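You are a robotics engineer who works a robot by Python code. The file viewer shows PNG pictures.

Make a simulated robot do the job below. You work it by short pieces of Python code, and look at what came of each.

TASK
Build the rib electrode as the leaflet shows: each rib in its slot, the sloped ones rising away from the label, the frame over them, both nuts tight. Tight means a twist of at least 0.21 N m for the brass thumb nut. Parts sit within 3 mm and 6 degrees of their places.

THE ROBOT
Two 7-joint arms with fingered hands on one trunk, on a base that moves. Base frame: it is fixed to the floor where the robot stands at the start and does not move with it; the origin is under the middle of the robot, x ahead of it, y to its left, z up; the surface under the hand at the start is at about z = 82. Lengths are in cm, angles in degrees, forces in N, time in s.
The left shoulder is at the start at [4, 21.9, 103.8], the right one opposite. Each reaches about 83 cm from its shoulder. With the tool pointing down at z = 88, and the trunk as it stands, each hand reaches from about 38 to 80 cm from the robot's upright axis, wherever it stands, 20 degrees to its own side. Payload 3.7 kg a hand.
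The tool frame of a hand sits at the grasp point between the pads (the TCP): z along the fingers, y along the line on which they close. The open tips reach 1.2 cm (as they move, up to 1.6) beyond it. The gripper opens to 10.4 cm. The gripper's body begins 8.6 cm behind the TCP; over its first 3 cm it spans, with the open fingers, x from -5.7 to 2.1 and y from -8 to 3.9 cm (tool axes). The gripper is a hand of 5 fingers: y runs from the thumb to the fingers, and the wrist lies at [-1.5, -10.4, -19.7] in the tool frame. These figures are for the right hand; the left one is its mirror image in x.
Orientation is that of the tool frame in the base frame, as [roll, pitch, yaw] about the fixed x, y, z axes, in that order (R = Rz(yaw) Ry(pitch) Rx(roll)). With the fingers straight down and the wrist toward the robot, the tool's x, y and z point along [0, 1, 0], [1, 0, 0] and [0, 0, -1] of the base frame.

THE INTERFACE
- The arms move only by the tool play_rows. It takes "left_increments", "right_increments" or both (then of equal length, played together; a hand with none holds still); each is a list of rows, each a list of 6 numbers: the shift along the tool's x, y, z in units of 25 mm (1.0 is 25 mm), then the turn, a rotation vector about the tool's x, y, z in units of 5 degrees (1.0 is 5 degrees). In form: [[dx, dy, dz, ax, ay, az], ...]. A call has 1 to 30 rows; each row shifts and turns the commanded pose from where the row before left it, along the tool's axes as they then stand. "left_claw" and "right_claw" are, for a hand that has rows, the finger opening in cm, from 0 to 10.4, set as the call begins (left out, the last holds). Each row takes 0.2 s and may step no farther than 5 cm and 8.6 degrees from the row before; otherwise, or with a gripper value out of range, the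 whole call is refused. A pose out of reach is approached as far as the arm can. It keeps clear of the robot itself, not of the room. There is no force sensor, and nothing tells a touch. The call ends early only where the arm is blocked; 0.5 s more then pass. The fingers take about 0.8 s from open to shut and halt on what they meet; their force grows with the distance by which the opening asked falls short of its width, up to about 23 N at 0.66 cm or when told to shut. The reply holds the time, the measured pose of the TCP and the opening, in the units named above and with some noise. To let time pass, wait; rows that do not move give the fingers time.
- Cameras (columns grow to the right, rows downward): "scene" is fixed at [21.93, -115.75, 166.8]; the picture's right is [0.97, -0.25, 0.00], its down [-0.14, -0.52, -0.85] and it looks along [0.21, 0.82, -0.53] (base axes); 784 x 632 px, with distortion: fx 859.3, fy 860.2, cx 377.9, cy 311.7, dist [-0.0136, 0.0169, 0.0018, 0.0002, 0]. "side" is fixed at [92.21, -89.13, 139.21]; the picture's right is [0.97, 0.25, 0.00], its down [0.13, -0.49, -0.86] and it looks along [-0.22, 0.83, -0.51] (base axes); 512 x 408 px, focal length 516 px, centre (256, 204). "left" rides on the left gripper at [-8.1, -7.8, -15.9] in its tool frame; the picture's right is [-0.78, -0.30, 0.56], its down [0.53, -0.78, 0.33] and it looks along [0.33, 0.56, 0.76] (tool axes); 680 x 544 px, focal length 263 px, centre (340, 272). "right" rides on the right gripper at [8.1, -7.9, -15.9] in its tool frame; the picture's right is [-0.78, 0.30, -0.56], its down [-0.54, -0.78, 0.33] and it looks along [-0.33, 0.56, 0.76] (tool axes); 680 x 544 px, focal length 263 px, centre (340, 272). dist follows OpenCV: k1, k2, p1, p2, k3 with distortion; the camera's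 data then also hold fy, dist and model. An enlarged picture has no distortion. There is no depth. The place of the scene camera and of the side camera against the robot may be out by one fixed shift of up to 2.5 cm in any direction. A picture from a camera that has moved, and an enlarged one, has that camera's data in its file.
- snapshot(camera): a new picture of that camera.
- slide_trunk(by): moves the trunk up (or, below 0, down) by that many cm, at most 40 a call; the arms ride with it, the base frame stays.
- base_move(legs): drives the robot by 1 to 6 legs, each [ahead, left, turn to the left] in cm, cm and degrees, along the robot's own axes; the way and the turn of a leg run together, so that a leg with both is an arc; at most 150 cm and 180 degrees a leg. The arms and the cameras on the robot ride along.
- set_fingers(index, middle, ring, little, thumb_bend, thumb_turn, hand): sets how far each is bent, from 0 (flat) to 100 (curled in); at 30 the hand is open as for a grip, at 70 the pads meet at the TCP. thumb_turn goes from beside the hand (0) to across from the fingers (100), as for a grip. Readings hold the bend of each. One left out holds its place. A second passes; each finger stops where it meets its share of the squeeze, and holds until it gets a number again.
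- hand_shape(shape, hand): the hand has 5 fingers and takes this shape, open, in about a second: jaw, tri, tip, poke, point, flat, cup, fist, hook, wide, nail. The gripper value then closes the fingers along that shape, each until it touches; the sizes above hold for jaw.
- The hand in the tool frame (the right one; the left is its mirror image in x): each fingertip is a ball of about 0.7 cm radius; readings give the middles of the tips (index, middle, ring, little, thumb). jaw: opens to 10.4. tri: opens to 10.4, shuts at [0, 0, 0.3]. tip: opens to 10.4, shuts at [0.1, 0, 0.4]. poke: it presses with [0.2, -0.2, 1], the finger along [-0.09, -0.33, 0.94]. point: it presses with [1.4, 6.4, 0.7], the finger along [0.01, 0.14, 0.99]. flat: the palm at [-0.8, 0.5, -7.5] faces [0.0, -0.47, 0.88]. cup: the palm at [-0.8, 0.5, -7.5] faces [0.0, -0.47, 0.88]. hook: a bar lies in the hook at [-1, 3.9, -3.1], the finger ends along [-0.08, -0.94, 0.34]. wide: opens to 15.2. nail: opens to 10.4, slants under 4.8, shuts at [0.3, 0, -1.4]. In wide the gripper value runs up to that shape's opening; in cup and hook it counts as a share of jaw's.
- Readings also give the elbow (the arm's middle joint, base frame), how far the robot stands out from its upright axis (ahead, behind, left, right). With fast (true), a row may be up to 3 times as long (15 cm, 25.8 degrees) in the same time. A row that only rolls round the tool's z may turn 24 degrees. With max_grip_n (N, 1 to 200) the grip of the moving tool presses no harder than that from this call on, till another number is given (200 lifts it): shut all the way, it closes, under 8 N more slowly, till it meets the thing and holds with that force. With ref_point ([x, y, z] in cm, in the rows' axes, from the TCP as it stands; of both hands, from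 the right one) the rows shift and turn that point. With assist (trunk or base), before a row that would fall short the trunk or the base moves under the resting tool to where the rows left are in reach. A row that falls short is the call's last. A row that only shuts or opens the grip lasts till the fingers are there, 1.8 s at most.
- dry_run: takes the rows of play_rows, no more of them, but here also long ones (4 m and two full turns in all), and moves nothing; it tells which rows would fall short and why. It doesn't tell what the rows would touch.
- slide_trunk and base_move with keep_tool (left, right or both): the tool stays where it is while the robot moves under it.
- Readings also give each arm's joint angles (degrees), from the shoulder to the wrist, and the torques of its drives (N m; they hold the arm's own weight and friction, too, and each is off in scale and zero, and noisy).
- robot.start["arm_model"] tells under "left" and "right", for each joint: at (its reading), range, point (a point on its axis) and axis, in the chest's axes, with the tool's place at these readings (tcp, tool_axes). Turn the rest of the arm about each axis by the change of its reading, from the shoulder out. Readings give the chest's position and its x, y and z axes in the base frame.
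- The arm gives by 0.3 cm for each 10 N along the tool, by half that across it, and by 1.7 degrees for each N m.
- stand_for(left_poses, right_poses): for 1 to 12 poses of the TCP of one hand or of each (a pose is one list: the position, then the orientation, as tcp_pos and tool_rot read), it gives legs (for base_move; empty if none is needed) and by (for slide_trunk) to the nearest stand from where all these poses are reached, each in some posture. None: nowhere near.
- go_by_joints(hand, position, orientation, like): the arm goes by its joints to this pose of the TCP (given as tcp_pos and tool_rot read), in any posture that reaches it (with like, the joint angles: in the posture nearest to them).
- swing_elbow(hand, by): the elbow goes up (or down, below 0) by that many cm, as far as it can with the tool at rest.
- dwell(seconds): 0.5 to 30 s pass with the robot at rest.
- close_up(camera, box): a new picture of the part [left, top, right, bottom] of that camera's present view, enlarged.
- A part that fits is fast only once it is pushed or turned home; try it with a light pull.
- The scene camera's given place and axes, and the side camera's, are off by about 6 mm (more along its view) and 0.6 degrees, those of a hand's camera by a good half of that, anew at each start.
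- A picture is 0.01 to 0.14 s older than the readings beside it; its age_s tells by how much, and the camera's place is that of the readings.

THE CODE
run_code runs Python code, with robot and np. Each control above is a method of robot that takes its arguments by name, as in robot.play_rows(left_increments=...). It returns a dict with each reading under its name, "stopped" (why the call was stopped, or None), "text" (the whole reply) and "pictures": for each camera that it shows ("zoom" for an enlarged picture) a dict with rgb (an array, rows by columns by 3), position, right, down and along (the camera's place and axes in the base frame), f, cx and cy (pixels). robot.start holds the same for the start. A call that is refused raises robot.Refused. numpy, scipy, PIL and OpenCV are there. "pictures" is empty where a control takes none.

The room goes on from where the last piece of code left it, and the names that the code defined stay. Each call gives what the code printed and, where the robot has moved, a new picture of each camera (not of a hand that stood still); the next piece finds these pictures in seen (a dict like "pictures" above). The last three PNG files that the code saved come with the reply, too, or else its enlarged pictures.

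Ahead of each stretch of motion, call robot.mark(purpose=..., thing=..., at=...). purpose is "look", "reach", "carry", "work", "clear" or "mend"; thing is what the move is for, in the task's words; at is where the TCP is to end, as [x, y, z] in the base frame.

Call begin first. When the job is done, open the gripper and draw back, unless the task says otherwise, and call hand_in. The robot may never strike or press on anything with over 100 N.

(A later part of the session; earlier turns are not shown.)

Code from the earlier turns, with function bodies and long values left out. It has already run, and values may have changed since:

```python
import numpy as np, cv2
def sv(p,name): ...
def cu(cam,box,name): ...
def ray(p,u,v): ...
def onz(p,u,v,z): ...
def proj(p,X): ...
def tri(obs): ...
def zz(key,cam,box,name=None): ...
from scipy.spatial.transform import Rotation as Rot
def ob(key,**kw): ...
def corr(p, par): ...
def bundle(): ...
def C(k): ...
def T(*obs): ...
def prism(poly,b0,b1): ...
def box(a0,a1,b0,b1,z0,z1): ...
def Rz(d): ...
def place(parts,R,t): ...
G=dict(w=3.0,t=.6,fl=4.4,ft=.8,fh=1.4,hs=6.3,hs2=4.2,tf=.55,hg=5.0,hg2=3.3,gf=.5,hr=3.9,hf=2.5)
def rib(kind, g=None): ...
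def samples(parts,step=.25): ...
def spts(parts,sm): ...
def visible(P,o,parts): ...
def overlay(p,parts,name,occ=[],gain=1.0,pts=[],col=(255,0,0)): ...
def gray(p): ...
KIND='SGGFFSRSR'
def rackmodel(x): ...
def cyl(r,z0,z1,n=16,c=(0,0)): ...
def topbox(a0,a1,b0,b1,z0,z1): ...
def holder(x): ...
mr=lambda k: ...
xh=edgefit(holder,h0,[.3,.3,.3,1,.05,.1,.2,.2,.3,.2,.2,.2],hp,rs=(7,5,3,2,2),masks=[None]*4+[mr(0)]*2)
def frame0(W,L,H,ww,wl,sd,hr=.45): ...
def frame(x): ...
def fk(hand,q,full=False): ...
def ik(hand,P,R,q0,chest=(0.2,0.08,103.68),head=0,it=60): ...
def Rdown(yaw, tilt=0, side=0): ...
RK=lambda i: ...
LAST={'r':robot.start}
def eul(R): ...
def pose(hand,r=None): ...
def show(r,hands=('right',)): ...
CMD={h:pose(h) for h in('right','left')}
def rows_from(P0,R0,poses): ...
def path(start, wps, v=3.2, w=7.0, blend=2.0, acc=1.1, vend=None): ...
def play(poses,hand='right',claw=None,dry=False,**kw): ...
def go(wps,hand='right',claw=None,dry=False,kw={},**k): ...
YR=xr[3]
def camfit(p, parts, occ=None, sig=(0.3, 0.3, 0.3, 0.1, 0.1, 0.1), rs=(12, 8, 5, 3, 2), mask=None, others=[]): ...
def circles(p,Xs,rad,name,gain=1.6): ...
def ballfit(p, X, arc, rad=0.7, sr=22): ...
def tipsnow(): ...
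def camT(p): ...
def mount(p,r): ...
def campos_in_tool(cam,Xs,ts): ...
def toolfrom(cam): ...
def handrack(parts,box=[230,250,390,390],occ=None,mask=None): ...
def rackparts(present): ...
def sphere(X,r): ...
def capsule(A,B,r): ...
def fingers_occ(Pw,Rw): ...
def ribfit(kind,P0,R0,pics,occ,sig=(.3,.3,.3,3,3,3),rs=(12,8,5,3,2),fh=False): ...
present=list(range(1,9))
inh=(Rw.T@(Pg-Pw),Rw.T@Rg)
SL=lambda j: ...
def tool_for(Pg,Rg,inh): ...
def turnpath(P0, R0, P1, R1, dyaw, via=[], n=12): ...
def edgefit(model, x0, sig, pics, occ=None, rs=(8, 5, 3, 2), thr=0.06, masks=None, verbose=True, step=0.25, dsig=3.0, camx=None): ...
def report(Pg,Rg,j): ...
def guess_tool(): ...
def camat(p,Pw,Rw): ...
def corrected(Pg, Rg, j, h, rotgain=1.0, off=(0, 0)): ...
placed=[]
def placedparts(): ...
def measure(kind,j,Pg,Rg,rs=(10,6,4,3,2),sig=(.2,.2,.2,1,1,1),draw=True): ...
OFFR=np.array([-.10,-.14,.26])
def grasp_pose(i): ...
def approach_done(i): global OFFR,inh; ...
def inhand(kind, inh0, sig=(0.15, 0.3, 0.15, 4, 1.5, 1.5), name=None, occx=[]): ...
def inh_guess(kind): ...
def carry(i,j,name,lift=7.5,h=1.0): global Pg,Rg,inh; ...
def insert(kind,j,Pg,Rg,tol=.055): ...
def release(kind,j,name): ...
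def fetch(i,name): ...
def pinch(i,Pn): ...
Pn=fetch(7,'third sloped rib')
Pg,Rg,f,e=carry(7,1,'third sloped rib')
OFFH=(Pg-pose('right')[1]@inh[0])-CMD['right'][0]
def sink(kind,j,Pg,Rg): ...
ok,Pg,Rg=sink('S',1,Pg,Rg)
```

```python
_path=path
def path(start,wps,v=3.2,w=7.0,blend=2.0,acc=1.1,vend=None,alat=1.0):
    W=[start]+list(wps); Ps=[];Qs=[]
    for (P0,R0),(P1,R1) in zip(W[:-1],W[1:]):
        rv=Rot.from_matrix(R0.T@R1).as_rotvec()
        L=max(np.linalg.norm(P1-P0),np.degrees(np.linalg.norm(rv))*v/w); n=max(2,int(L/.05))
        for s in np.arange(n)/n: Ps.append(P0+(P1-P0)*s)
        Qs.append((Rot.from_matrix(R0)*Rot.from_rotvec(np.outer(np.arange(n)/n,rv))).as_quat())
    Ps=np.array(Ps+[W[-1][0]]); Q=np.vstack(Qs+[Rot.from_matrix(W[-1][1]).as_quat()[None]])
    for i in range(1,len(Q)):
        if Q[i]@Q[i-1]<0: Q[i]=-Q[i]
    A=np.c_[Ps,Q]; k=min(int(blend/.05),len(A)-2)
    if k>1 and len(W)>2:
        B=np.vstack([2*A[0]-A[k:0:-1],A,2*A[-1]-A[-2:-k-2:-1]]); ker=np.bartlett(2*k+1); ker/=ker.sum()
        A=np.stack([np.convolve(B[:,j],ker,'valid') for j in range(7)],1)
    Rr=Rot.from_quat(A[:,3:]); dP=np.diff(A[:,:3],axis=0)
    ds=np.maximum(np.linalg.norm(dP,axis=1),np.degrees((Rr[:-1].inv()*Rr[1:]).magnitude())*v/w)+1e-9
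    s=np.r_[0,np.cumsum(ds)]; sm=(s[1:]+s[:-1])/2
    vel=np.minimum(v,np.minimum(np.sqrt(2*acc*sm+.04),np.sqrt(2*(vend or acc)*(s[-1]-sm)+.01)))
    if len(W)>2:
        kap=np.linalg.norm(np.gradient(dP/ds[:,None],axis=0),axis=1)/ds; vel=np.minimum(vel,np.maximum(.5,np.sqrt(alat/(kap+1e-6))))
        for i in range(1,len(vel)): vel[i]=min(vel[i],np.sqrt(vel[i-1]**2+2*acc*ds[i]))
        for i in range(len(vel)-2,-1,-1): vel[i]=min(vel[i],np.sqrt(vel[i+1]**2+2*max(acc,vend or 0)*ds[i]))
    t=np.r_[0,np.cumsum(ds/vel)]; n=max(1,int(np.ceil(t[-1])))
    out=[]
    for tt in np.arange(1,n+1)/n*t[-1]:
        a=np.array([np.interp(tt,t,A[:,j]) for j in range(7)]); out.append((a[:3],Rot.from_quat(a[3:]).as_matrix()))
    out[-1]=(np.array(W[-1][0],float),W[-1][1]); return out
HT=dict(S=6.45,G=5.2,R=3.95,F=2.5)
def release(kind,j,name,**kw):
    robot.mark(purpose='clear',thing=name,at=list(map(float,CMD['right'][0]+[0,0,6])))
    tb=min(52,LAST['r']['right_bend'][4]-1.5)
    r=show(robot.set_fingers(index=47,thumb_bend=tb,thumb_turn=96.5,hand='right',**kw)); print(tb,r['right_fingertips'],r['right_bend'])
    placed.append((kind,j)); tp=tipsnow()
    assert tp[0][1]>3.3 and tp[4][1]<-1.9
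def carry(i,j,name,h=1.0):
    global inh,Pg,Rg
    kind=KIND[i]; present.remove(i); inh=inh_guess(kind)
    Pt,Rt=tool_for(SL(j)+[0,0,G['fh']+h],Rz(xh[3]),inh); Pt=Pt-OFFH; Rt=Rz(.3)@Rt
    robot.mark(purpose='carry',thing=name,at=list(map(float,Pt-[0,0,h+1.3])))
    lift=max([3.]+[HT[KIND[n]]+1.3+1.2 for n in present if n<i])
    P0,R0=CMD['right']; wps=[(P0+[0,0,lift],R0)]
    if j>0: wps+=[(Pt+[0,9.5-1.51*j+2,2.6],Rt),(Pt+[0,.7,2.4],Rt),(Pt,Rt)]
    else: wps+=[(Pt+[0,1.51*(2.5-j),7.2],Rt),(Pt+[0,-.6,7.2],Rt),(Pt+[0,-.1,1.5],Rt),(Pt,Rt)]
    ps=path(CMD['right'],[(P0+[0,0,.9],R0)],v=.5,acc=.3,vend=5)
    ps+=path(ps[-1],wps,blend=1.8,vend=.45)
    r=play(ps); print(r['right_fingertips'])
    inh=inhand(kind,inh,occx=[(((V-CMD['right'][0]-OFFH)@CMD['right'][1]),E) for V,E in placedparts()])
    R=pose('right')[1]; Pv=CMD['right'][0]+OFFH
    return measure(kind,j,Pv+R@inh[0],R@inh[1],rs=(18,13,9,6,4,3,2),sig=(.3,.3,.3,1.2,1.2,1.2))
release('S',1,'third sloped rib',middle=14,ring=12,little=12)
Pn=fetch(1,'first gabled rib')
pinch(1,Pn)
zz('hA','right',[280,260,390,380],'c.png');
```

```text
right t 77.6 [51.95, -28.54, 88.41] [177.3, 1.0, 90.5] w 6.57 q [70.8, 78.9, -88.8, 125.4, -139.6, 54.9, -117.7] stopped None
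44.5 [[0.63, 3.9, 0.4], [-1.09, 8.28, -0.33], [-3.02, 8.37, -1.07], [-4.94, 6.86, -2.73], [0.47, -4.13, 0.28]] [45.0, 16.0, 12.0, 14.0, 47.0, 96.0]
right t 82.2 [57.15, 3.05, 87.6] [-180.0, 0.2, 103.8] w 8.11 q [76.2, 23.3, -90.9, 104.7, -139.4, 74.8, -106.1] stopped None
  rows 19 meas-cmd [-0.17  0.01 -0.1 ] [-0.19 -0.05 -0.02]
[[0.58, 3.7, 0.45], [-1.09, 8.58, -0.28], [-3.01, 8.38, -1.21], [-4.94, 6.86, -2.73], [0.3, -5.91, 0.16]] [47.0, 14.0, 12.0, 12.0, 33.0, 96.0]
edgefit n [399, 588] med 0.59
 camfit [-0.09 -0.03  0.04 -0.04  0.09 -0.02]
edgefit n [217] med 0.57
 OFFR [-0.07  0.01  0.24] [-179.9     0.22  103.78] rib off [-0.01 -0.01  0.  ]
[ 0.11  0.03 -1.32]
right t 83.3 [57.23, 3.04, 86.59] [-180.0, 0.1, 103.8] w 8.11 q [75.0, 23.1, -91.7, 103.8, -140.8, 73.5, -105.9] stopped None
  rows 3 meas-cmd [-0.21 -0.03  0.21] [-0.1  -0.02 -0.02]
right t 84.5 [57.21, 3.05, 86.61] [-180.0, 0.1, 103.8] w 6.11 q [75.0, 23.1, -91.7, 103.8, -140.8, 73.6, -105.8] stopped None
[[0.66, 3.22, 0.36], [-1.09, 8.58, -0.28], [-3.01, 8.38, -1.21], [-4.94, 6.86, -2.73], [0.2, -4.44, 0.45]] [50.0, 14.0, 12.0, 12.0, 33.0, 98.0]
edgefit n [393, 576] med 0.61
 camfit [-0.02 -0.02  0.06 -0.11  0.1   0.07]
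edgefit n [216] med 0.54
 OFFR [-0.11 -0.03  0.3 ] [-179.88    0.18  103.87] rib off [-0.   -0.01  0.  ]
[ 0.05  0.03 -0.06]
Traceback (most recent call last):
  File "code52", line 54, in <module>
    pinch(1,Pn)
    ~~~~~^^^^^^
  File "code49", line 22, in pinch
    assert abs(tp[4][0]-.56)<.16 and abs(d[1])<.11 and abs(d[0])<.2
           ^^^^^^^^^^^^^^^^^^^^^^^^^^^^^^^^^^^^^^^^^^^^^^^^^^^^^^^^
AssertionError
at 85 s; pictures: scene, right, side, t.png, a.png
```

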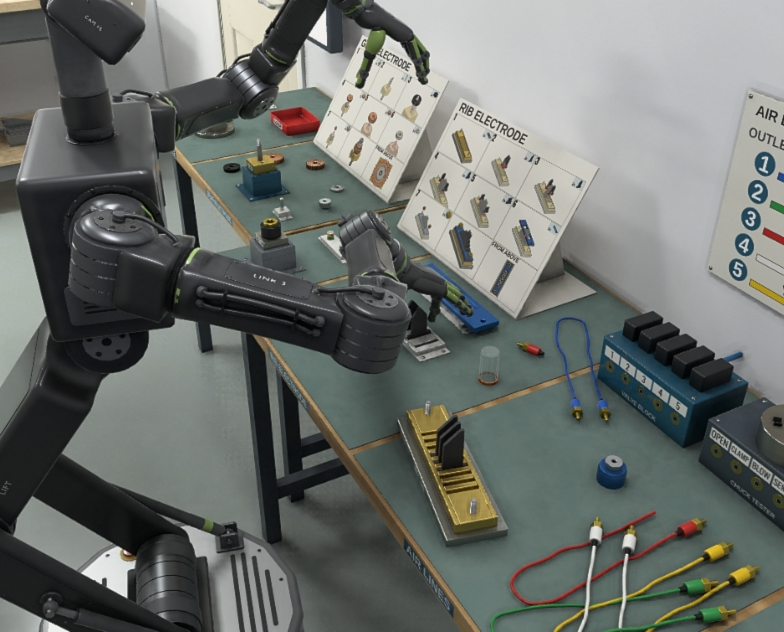

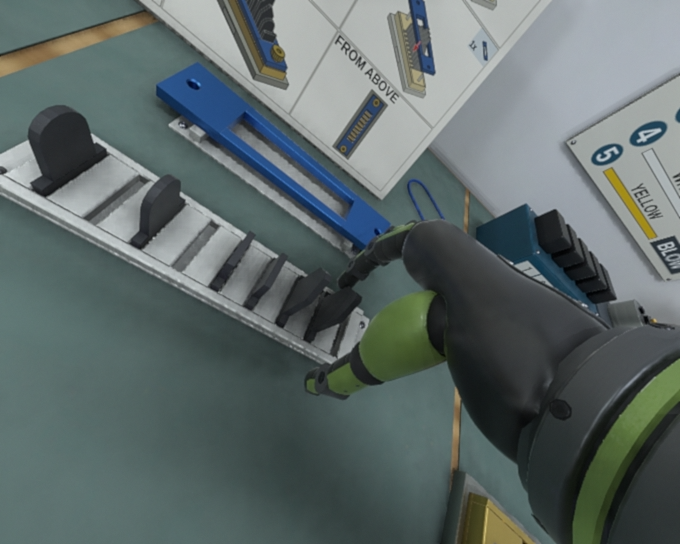

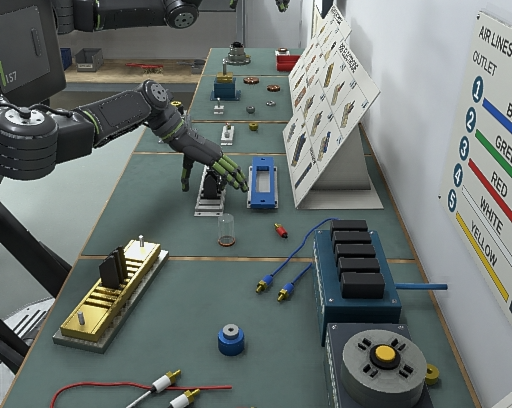

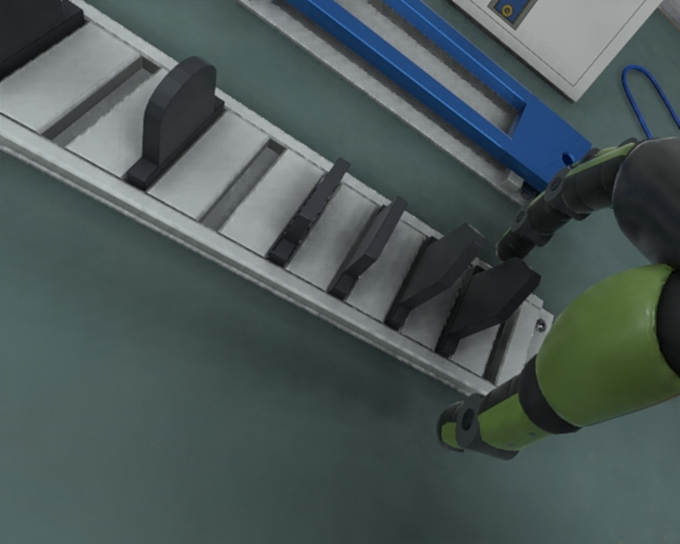

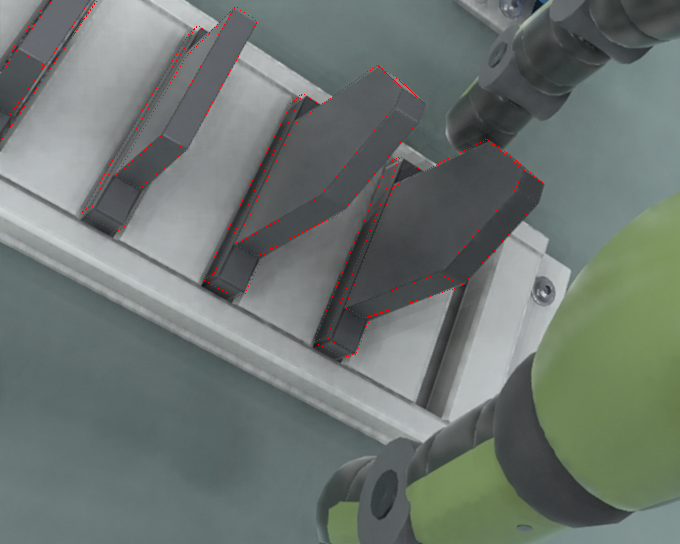

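```python
r=show(robot.dwell(seconds=1.0)); print(r['right_fingertips'],r['right_bend'])
Pn=approach_done(1); print(Rz(YR).T@(Pn-CMD['right'][0]))
```

```text
right t 85.5 [57.21, 3.04, 86.6] [-180.0, 0.1, 103.8] w 5.76 q [75.0, 23.1, -91.7, 103.8, -140.8, 73.6, -105.8] stopped None
[[0.66, 3.22, 0.36], [-1.09, 8.58, -0.28], [-3.01, 8.38, -1.21], [-4.94, 6.86, -2.73], [0.19, -4.08, 0.49]] [50.0, 14.0, 12.0, 12.0, 33.0, 98.0]
edgefit n [396, 570] med 0.61
 camfit [ 0.02  0.02  0.   -0.11  0.11  0.05]
edgefit n [214] med 0.56
 OFFR [-0.11 -0.03  0.29] [-179.86    0.18  103.85] rib off [-0.   -0.01  0.  ]
[ 0.05  0.04 -0.05]
at 86 s; pictures: scene, right, side, t.png, a.png
```

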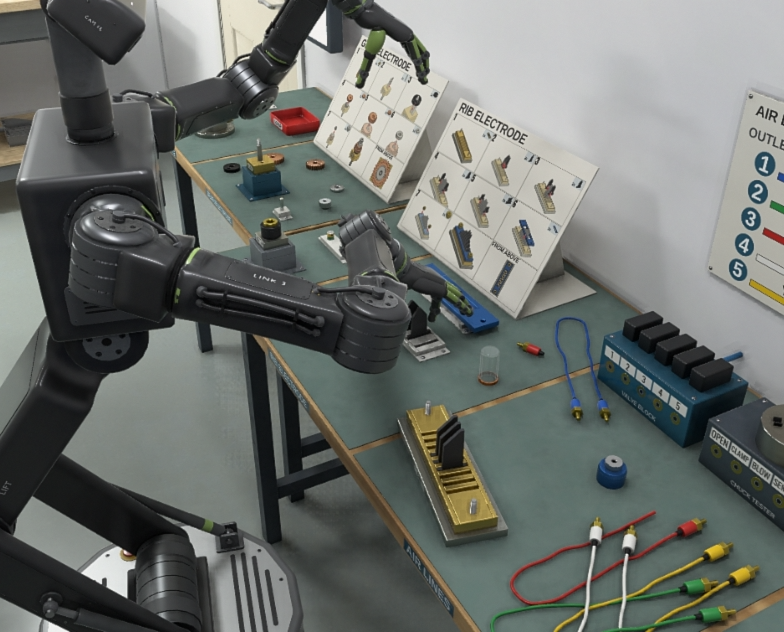

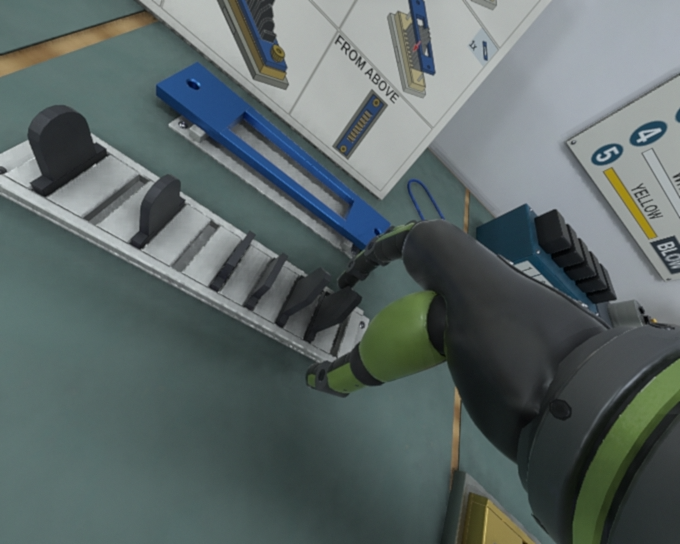

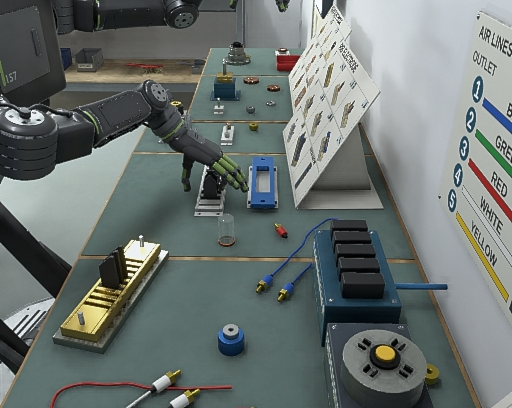

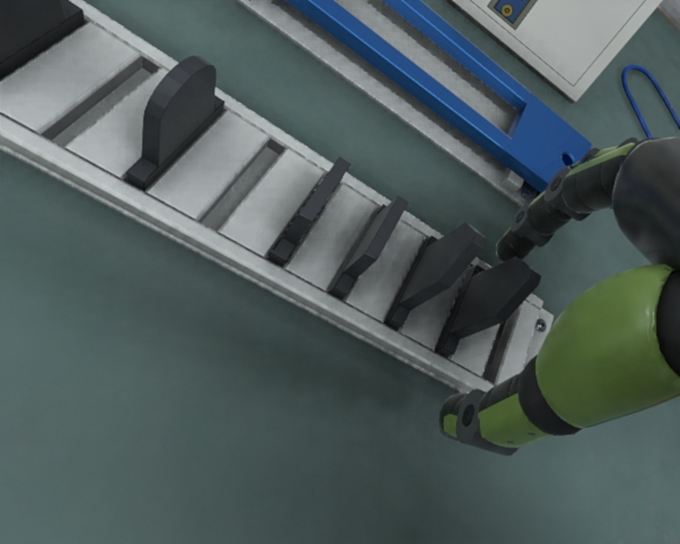

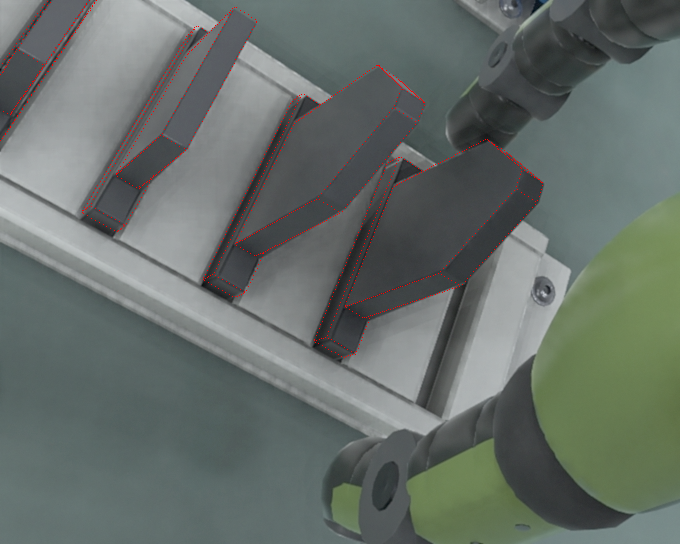

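```python
r=show(robot.set_fingers(thumb_bend=59,thumb_turn=96.5,hand='right')); print(r['right_fingertips'],r['right_bend'])
zz('h1','side',[170,140,260,215],'b.png');
```

```text
right t 86.8 [57.21, 3.05, 86.61] [-180.0, 0.1, 103.8] w 5.38 q [75.0, 23.1, -91.7, 103.8, -140.8, 73.6, -105.8] stopped None
[[0.66, 3.22, 0.36], [-1.09, 8.58, -0.28], [-3.01, 8.38, -1.21], [-4.94, 6.86, -2.73], [0.29, -3.7, 0.54]] [50.0, 14.0, 12.0, 12.0, 35.0, 97.0]
at 87 s; pictures: scene, right, side, b.png
```

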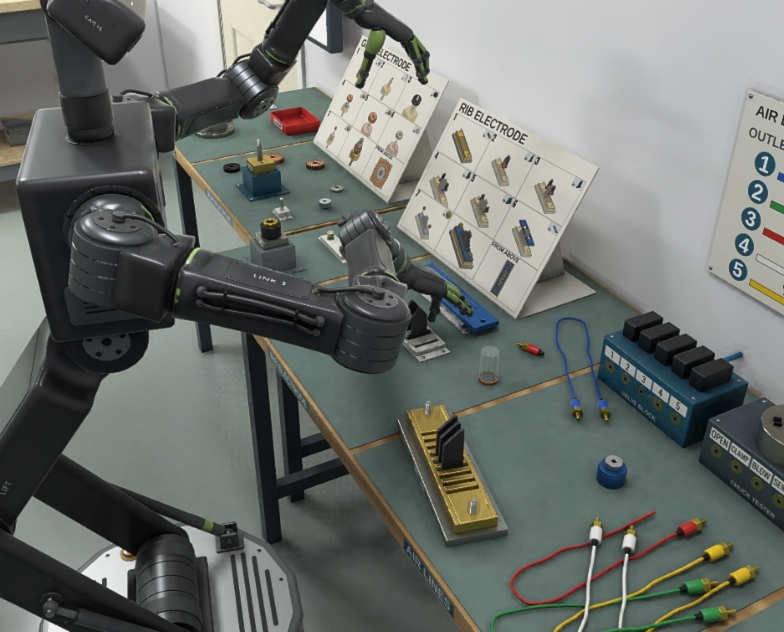

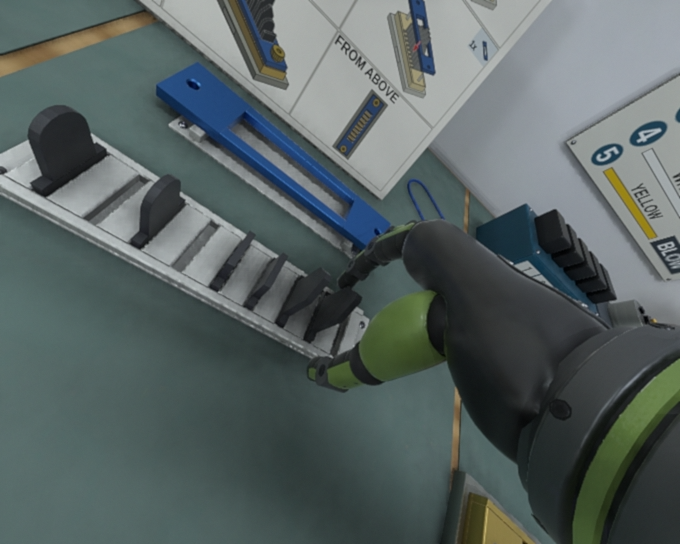

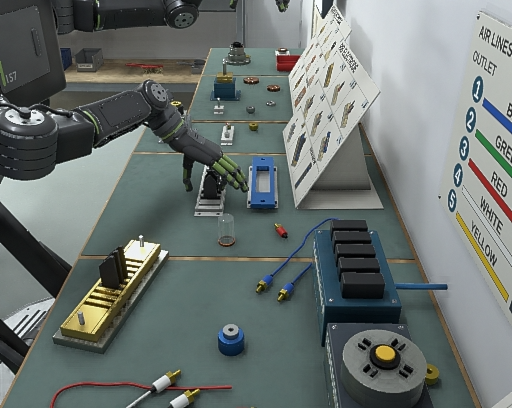

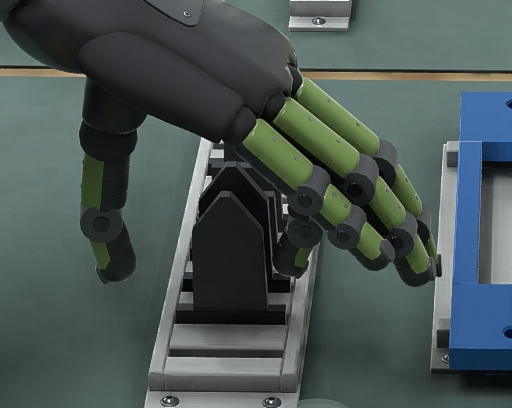

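```python
r=show(robot.dwell(seconds=0.7)); print(r['right_fingertips'],r['right_bend']); print(r['text'][-900:])
```

```text
right t 87.5 [57.21, 3.05, 86.61] [-180.0, 0.1, 103.8] w 5.26 q [75.0, 23.1, -91.7, 103.8, -140.8, 73.6, -105.8] stopped None
[[0.66, 3.22, 0.36], [-1.09, 8.58, -0.28], [-3.01, 8.38, -1.21], [-4.94, 6.86, -2.73], [0.25, -3.58, 0.5]] [50.0, 14.0, 12.0, 12.0, 35.0, 97.0]
7, 5.68, -1.91], [-0.11, -5.88, 0.18]]
left_joint angles: [82.0, 44.1, -31.5, 93.2, 58.3, -111.9, 26.5]
left_joint torques: [13.21, 1.03, 4.68, 1.4, -0.33, 0.67, 0.03]
left_elbow: [35.54, 45.92, 115.3]
right_tcp_pos: [57.21, 3.05, 86.61]
right_tool_rot: [-180.0, 0.1, 103.8]
right_grip_width: 5.26
right_shape: fingers
right_bend: [50.0, 14.0, 12.0, 12.0, 35.0, 97.0]
right_fingertips: [[0.66, 3.22, 0.36], [-1.09, 8.58, -0.28], [-3.01, 8.38, -1.21], [-4.94, 6.86, -2.73], [0.25, -3.58, 0.5]]
right_joint angles: [75.0, 23.1, -91.7, 103.8, -140.8, 73.6, -105.8]
right_joint torques: [15.8, -0.36, 6.63, 2.04, -0.72, -0.23, 0.06]
right_elbow: [40.94, -29.53, 108.83]
trunk travel left (down, up): [-40.5, 6.6]
robot x, y, heading: [8.27, 2.79, -0.2]
stands out: [60.2, 34.0, 51.2, 38.1]
chest position: [8.26, 3.28, 116.73]
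chest axes: [[1.0, 0.0, -0.0026], [0.0, 1.0, -0.0011], [0.0026, 0.0011, 1.0]]
at 88 s; pictures: scene, side
```

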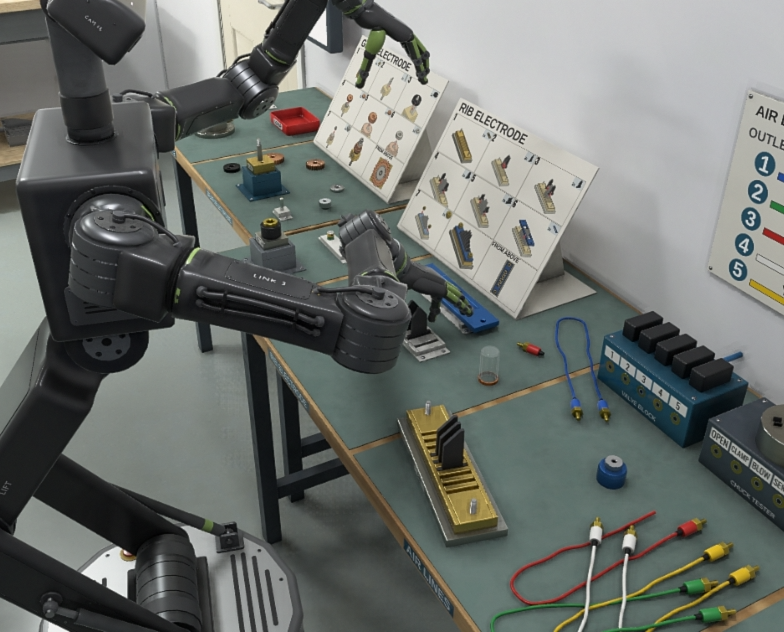

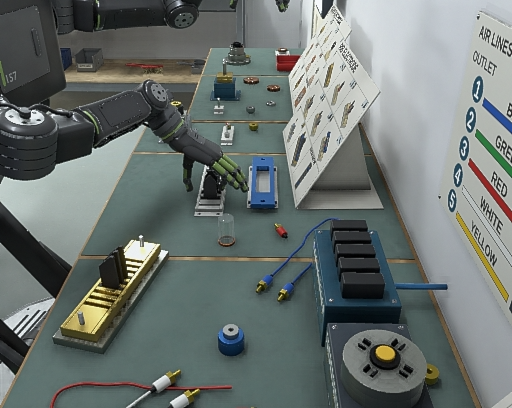

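```python
robot.mark(purpose='mend',thing='pinch on the first gabled rib',at=list(map(float,CMD['right'][0])))
r=show(robot.hand_shape(shape='jaw',hand='right')); print(r['right_fingertips'],r['right_bend'])
r=show(robot.set_fingers(index=51,middle=18,ring=16,little=16,thumb_bend=57,hand='right')); print(r['right_fingertips'],r['right_bend'])
r=show(robot.dwell(seconds=0.6)); print(r['right_fingertips'],r['right_bend'])
Pn=approach_done(1); print(Rz(YR).T@(Pn-CMD['right'][0]))
```

```text
right t 88.4 [57.21, 3.05, 86.6] [-180.0, 0.1, 103.8] w 9.61 q [75.0, 23.1, -91.7, 103.8, -140.8, 73.6, -105.8] stopped None
[[0.66, 5.48, 0.39], [-1.11, 6.1, 0.4], [-2.79, 6.09, -0.02], [-4.35, 6.06, -2.17], [0.0, -5.89, 0.12]] [32.0, 29.0, 29.0, 25.0, 36.0, 97.0]
right t 89.9 [57.21, 3.05, 86.61] [-180.0, 0.1, 103.8] w 6.43 q [75.0, 23.1, -91.7, 103.8, -140.8, 73.6, -105.8] stopped None
[[0.84, 5.22, 0.49], [-1.11, 7.88, -0.1], [-3.03, 7.87, -0.74], [-4.81, 6.61, -2.53], [0.42, -2.78, 0.39]] [34.0, 18.0, 16.0, 17.0, 57.0, 97.0]
right t 90.5 [57.21, 3.05, 86.61] [-180.0, 0.1, 103.8] w 6.48 q [75.0, 23.1, -91.7, 103.8, -140.8, 73.6, -105.8] stopped None
[[0.84, 5.22, 0.49], [-1.07, 8.01, -0.1], [-3.03, 7.87, -0.74], [-4.69, 6.41, -2.53], [0.42, -2.78, 0.39]] [34.0, 18.0, 16.0, 17.0, 57.0, 97.0]
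edgefit n [396, 577] med 0.63
 camfit [ 0.02  0.02  0.01 -0.11  0.09  0.07]
edgefit n [220] med 0.63
 OFFR [-0.11 -0.03  0.3 ] [-179.88    0.18  103.87] rib off [-0.01 -0.01  0.  ]
[ 0.05  0.03 -0.06]
at 90 s; pictures: scene, right, side, t.png, a.png
```

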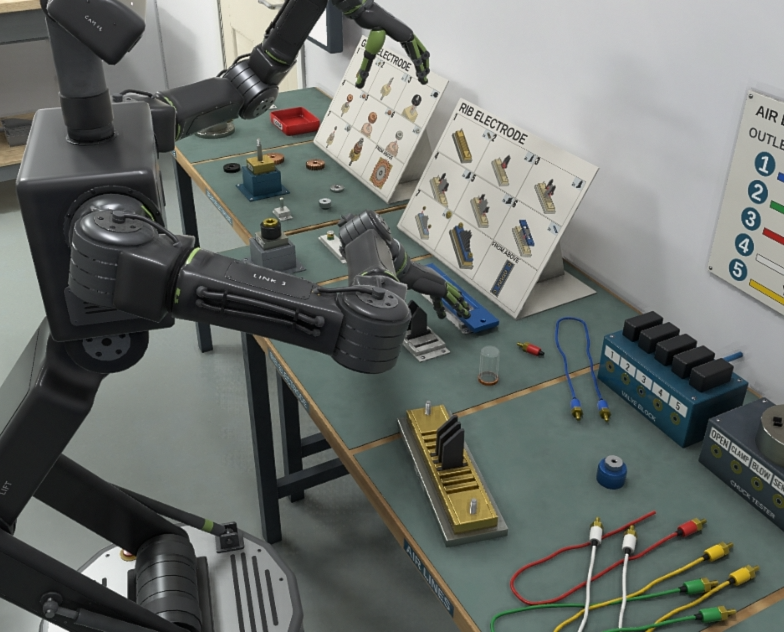

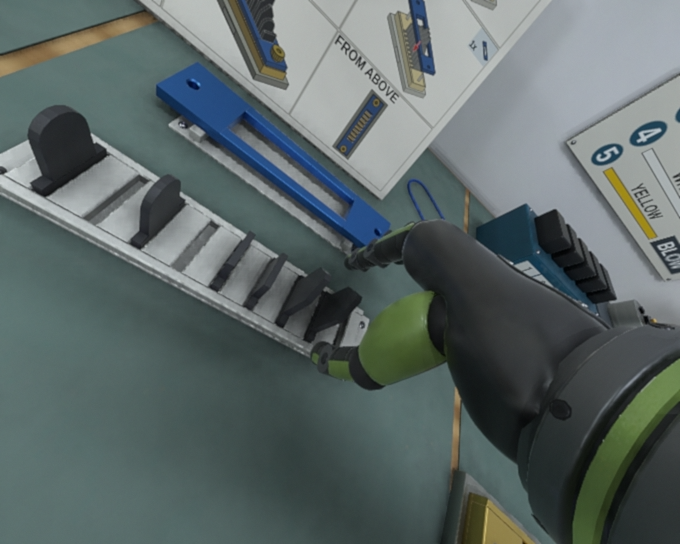

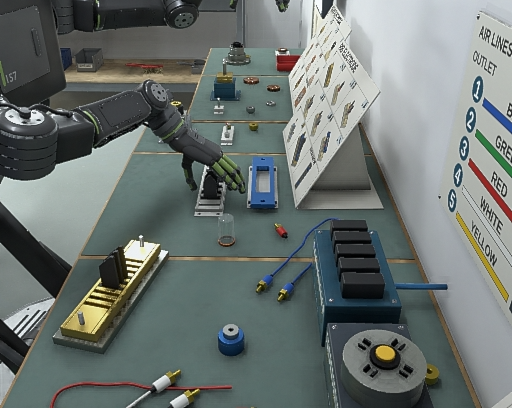

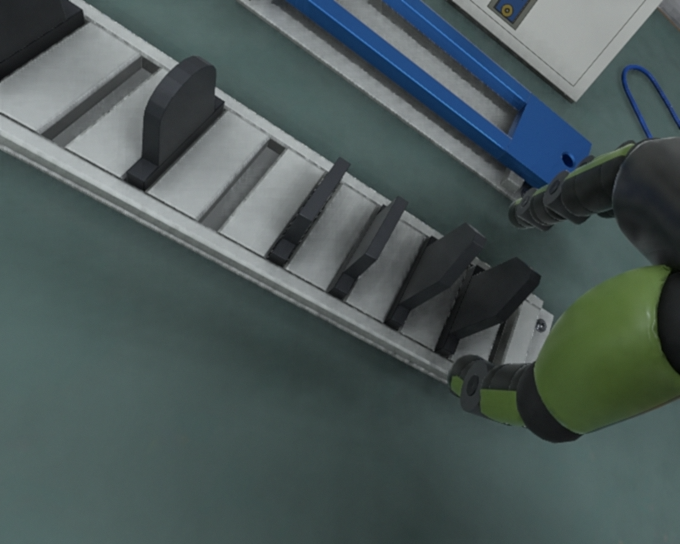

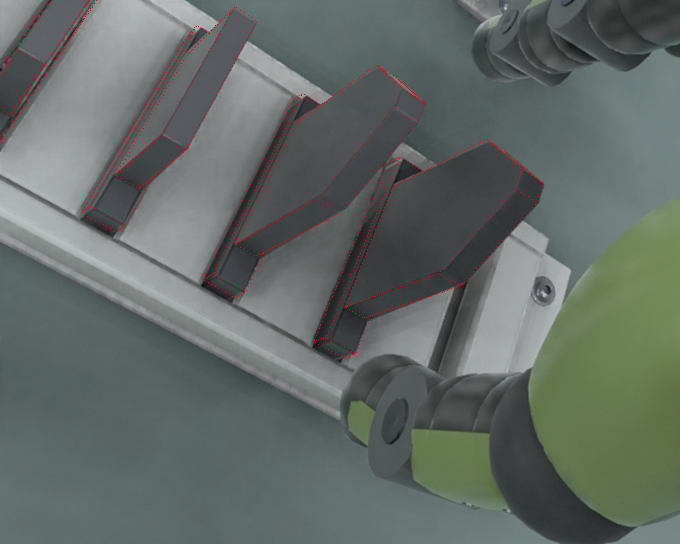

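```python
r=show(robot.set_fingers(index=51,thumb_bend=59,thumb_turn=96.5,hand='right')); print(r['right_fingertips'],r['right_bend'])
zz('h1','side',[170,140,260,215],'b.png'); zz('hA','right',[280,220,420,390],'c.png');
```

```text
right t 91.7 [57.21, 3.05, 86.61] [-180.0, 0.1, 103.8] w 5.6 q [75.0, 23.1, -91.7, 103.8, -140.8, 73.6, -105.8] stopped None
[[0.67, 4.82, 0.56], [-1.07, 8.01, -0.1], [-3.03, 7.87, -0.74], [-4.86, 6.62, -2.48], [0.46, -2.37, 0.37]] [36.0, 18.0, 16.0, 17.0, 60.0, 97.0]
at 92 s; pictures: scene, right, side, b.png, c.png
```

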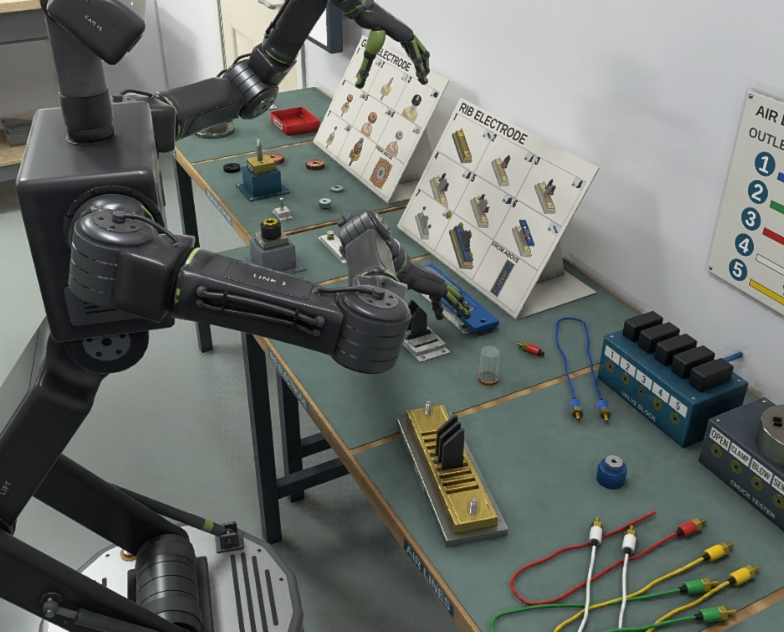

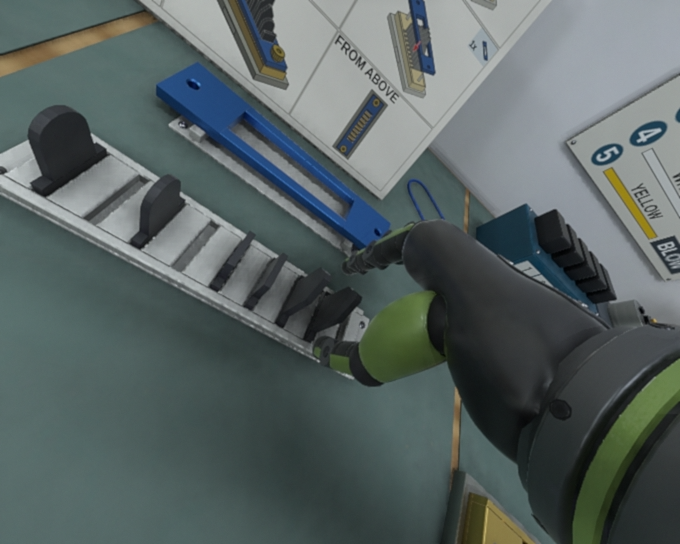

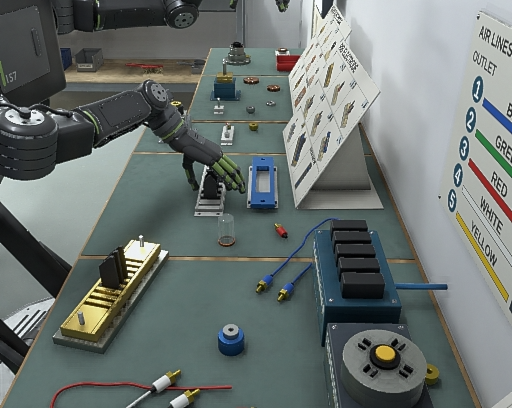

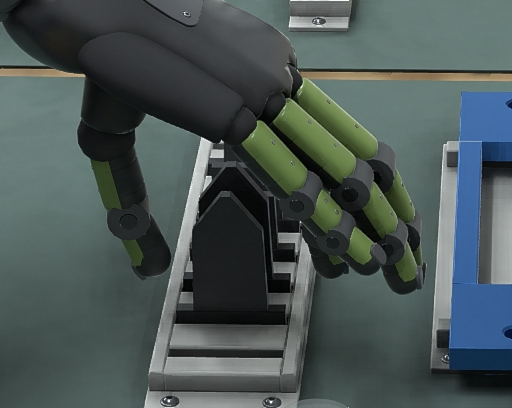

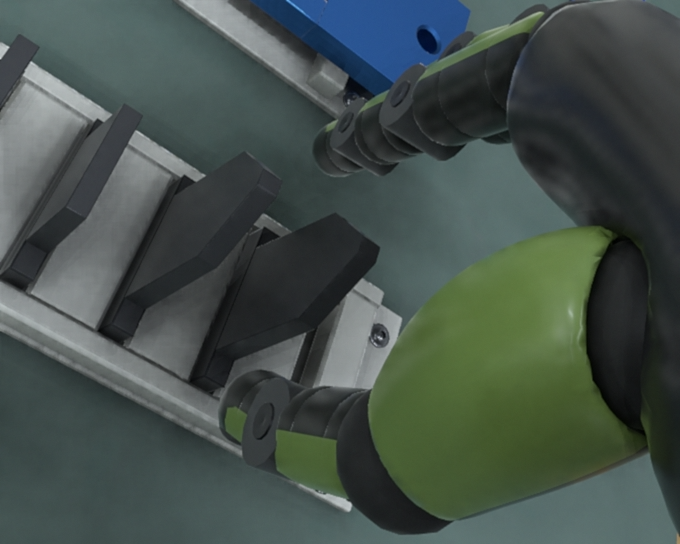

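```python
r=play([CMD['right']],max_grip_n=200); print(r['right_fingertips'],r['right_bend'])
r=show(robot.set_fingers(index=51,hand='right')); print(r['right_fingertips'],r['right_bend'])
```

```text
right t 92.0 [57.21, 3.05, 86.61] [-180.0, 0.1, 103.8] w 5.77 q [75.0, 23.1, -91.7, 103.8, -140.8, 73.6, -105.8] stopped None
  rows 1 meas-cmd [-0.23 -0.02  0.23] [-0.1  -0.02 -0.02]
[[0.68, 4.98, 0.57], [-1.07, 8.01, -0.1], [-3.03, 7.87, -0.74], [-4.86, 6.62, -2.48], [0.46, -2.37, 0.37]] [35.0, 18.0, 16.0, 16.0, 62.0, 97.0]
right t 93.0 [57.21, 3.05, 86.61] [-180.0, 0.1, 103.8] w 5.64 q [75.0, 23.1, -91.7, 103.8, -140.8, 73.6, -105.8] stopped None
[[0.66, 4.83, 0.62], [-1.07, 8.01, -0.1], [-3.03, 7.87, -0.74], [-4.79, 6.65, -2.59], [0.46, -2.37, 0.37]] [36.0, 18.0, 16.0, 16.0, 60.0, 97.0]
at 93 s; pictures: scene, side
```

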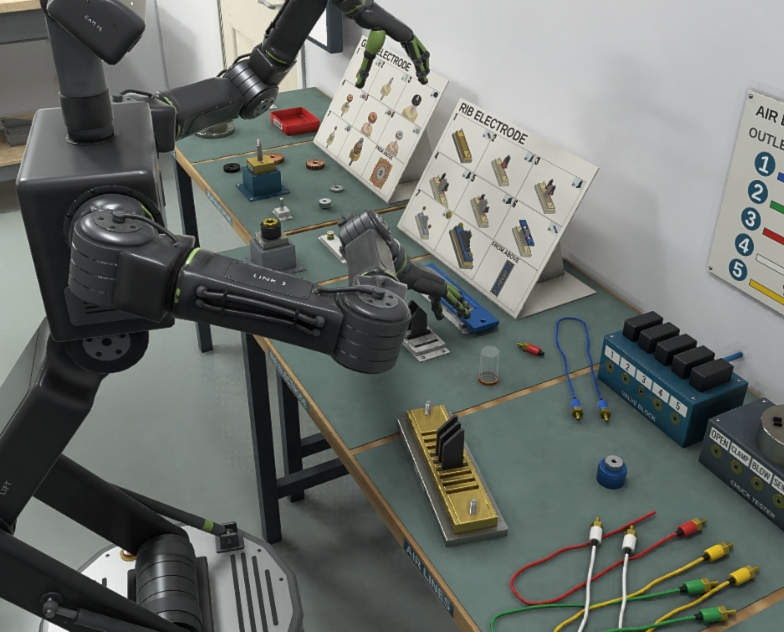

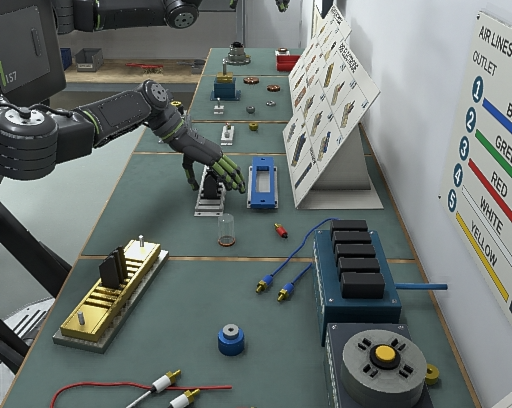

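```python
r=play([CMD['right']],claw=5.3,max_grip_n=12); print(r['right_shape'],r['right_fingertips'],r['right_bend'])
r=show(robot.set_fingers(middle=22,ring=20,little=20,hand='right')); print(r['right_fingertips'],r['right_bend'])
r=show(robot.dwell(seconds=0.8)); print(r['right_fingertips'],r['right_bend'])
```

```text
right t 94.5 [57.21, 3.05, 86.61] [-180.0, 0.1, 103.8] w 5.32 q [75.0, 23.1, -91.7, 103.8, -140.8, 73.6, -105.8] stopped None
  rows 1 meas-cmd [-0.23 -0.02  0.23] [-0.1  -0.02 -0.02]
jaw [[0.57, 3.41, 0.33], [-1.08, 3.42, 0.35], [-2.68, 3.34, 0.02], [-4.35, 3.63, -1.22], [0.1, -3.53, 0.27]] [49.0, 49.0, 50.0, 49.0, 50.0, 100.0]
right t 95.8 [57.21, 3.05, 86.61] [-180.0, 0.1, 103.8] w 5.4 q [75.0, 23.1, -91.7, 103.8, -140.8, 73.6, -105.8] stopped None
[[0.57, 3.41, 0.33], [-1.15, 6.01, 0.32], [-2.78, 6.07, -0.33], [-4.47, 5.61, -1.88], [0.1, -3.53, 0.27]] [49.0, 29.0, 30.0, 32.0, 48.0, 100.0]
right t 96.6 [57.21, 3.05, 86.61] [-180.0, 0.1, 103.8] w 5.36 q [75.0, 23.1, -91.7, 103.8, -140.8, 73.6, -105.8] stopped None
[[0.57, 3.41, 0.33], [-1.14, 7.19, 0.24], [-2.78, 6.84, -0.43], [-4.58, 6.28, -2.34], [0.1, -3.53, 0.27]] [49.0, 23.0, 25.0, 22.0, 58.0, 99.0]
at 97 s; pictures: scene, right, side
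```

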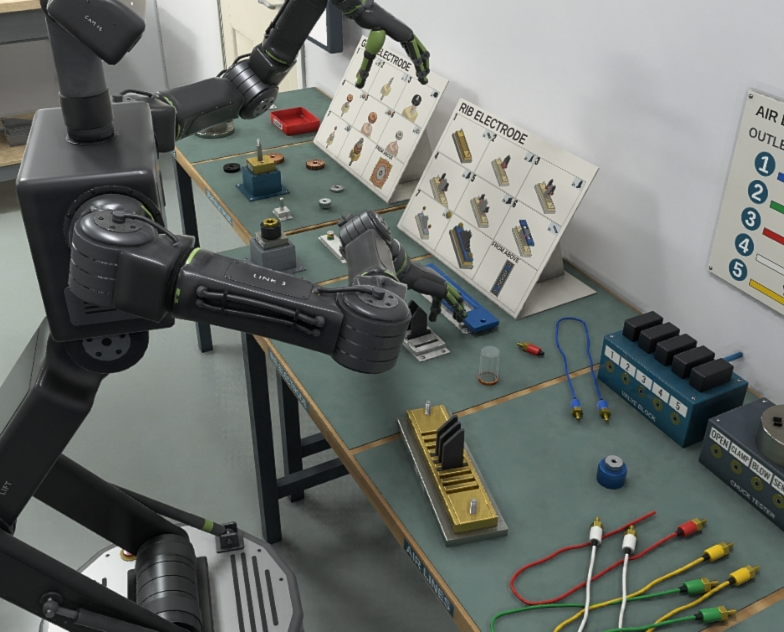

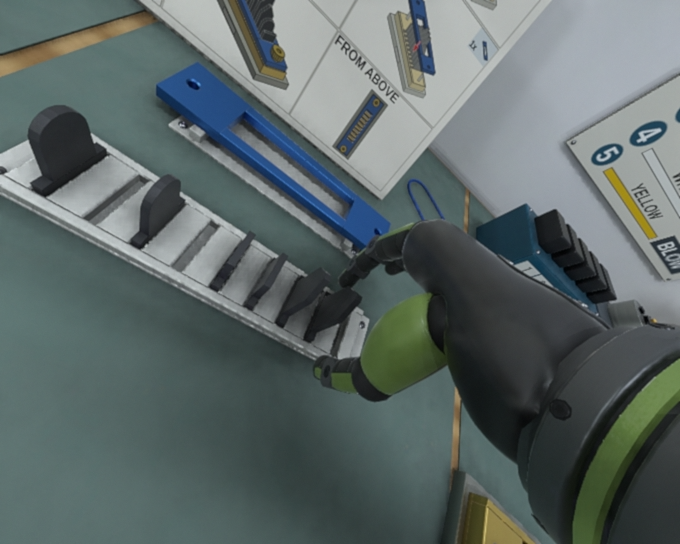

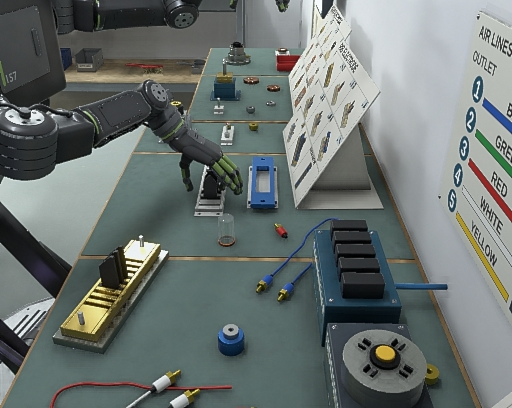

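```python
robot.mark(purpose='reach',thing='first gabled rib',at=list(map(float,CMD['right'][0])))
def pinch2(i):
    r=show(robot.set_fingers(index=51,thumb_bend=59,thumb_turn=96.5,hand='right')); print(r['right_fingertips'],r['right_bend'])
    Pn=approach_done(i); d=Rz(YR).T@(Pn-CMD['right'][0]); print(d); tp=tipsnow()
    assert abs(tp[4][0]-.56)<.18 and abs(d[1])<.11 and abs(d[0])<.2 and tp[4][1]>-2.8 and tp[0][1]<3.5
    r=show(robot.set_fingers(index=68,thumb_bend=67,thumb_turn=96.5,hand='right')); print(r['right_fingertips'],r['right_bend'])
    assert 2.3<r['right_grip_width']<2.9
def pinch(i,Pn):
    go([(Pn,CMD['right'][1])],acc=.5); pinch2(i)
pinch2(1)
zz('hA','right',[280,260,390,380],'c.png');
```

```text
right t 97.5 [57.21, 3.05, 86.61] [-180.0, 0.1, 103.8] w 4.0 q [75.0, 23.1, -91.7, 103.8, -140.8, 73.6, -105.8] stopped None
[[0.58, 3.18, 0.44], [-1.13, 7.29, 0.27], [-2.79, 7.32, -0.53], [-4.65, 6.1, -2.19], [0.54, -2.31, 0.33]] [51.0, 22.0, 20.0, 24.0, 59.0, 98.0]
edgefit n [400, 576] med 0.63
 camfit [ 0.02  0.02  0.   -0.11  0.1   0.06]
edgefit n [217] med 0.56
 OFFR [-0.11 -0.03  0.3 ] [-179.87    0.18  103.87] rib off [-0.   -0.01  0.  ]
[ 0.05  0.03 -0.05]
right t 98.8 [57.26, 3.06, 86.63] [179.9, 0.1, 103.8] w 2.81 q [75.0, 23.1, -91.7, 103.8, -140.9, 73.6, -105.8] stopped None
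[[0.64, 2.41, 0.64], [-1.13, 7.29, 0.27], [-2.79, 7.32, -0.53], [-4.54, 5.85, -2.03], [0.43, -1.87, 0.44]] [54.0, 22.0, 20.0, 28.0, 44.0, 99.0]
at 99 s; pictures: scene, right, side, t.png, a.png, c.png
```

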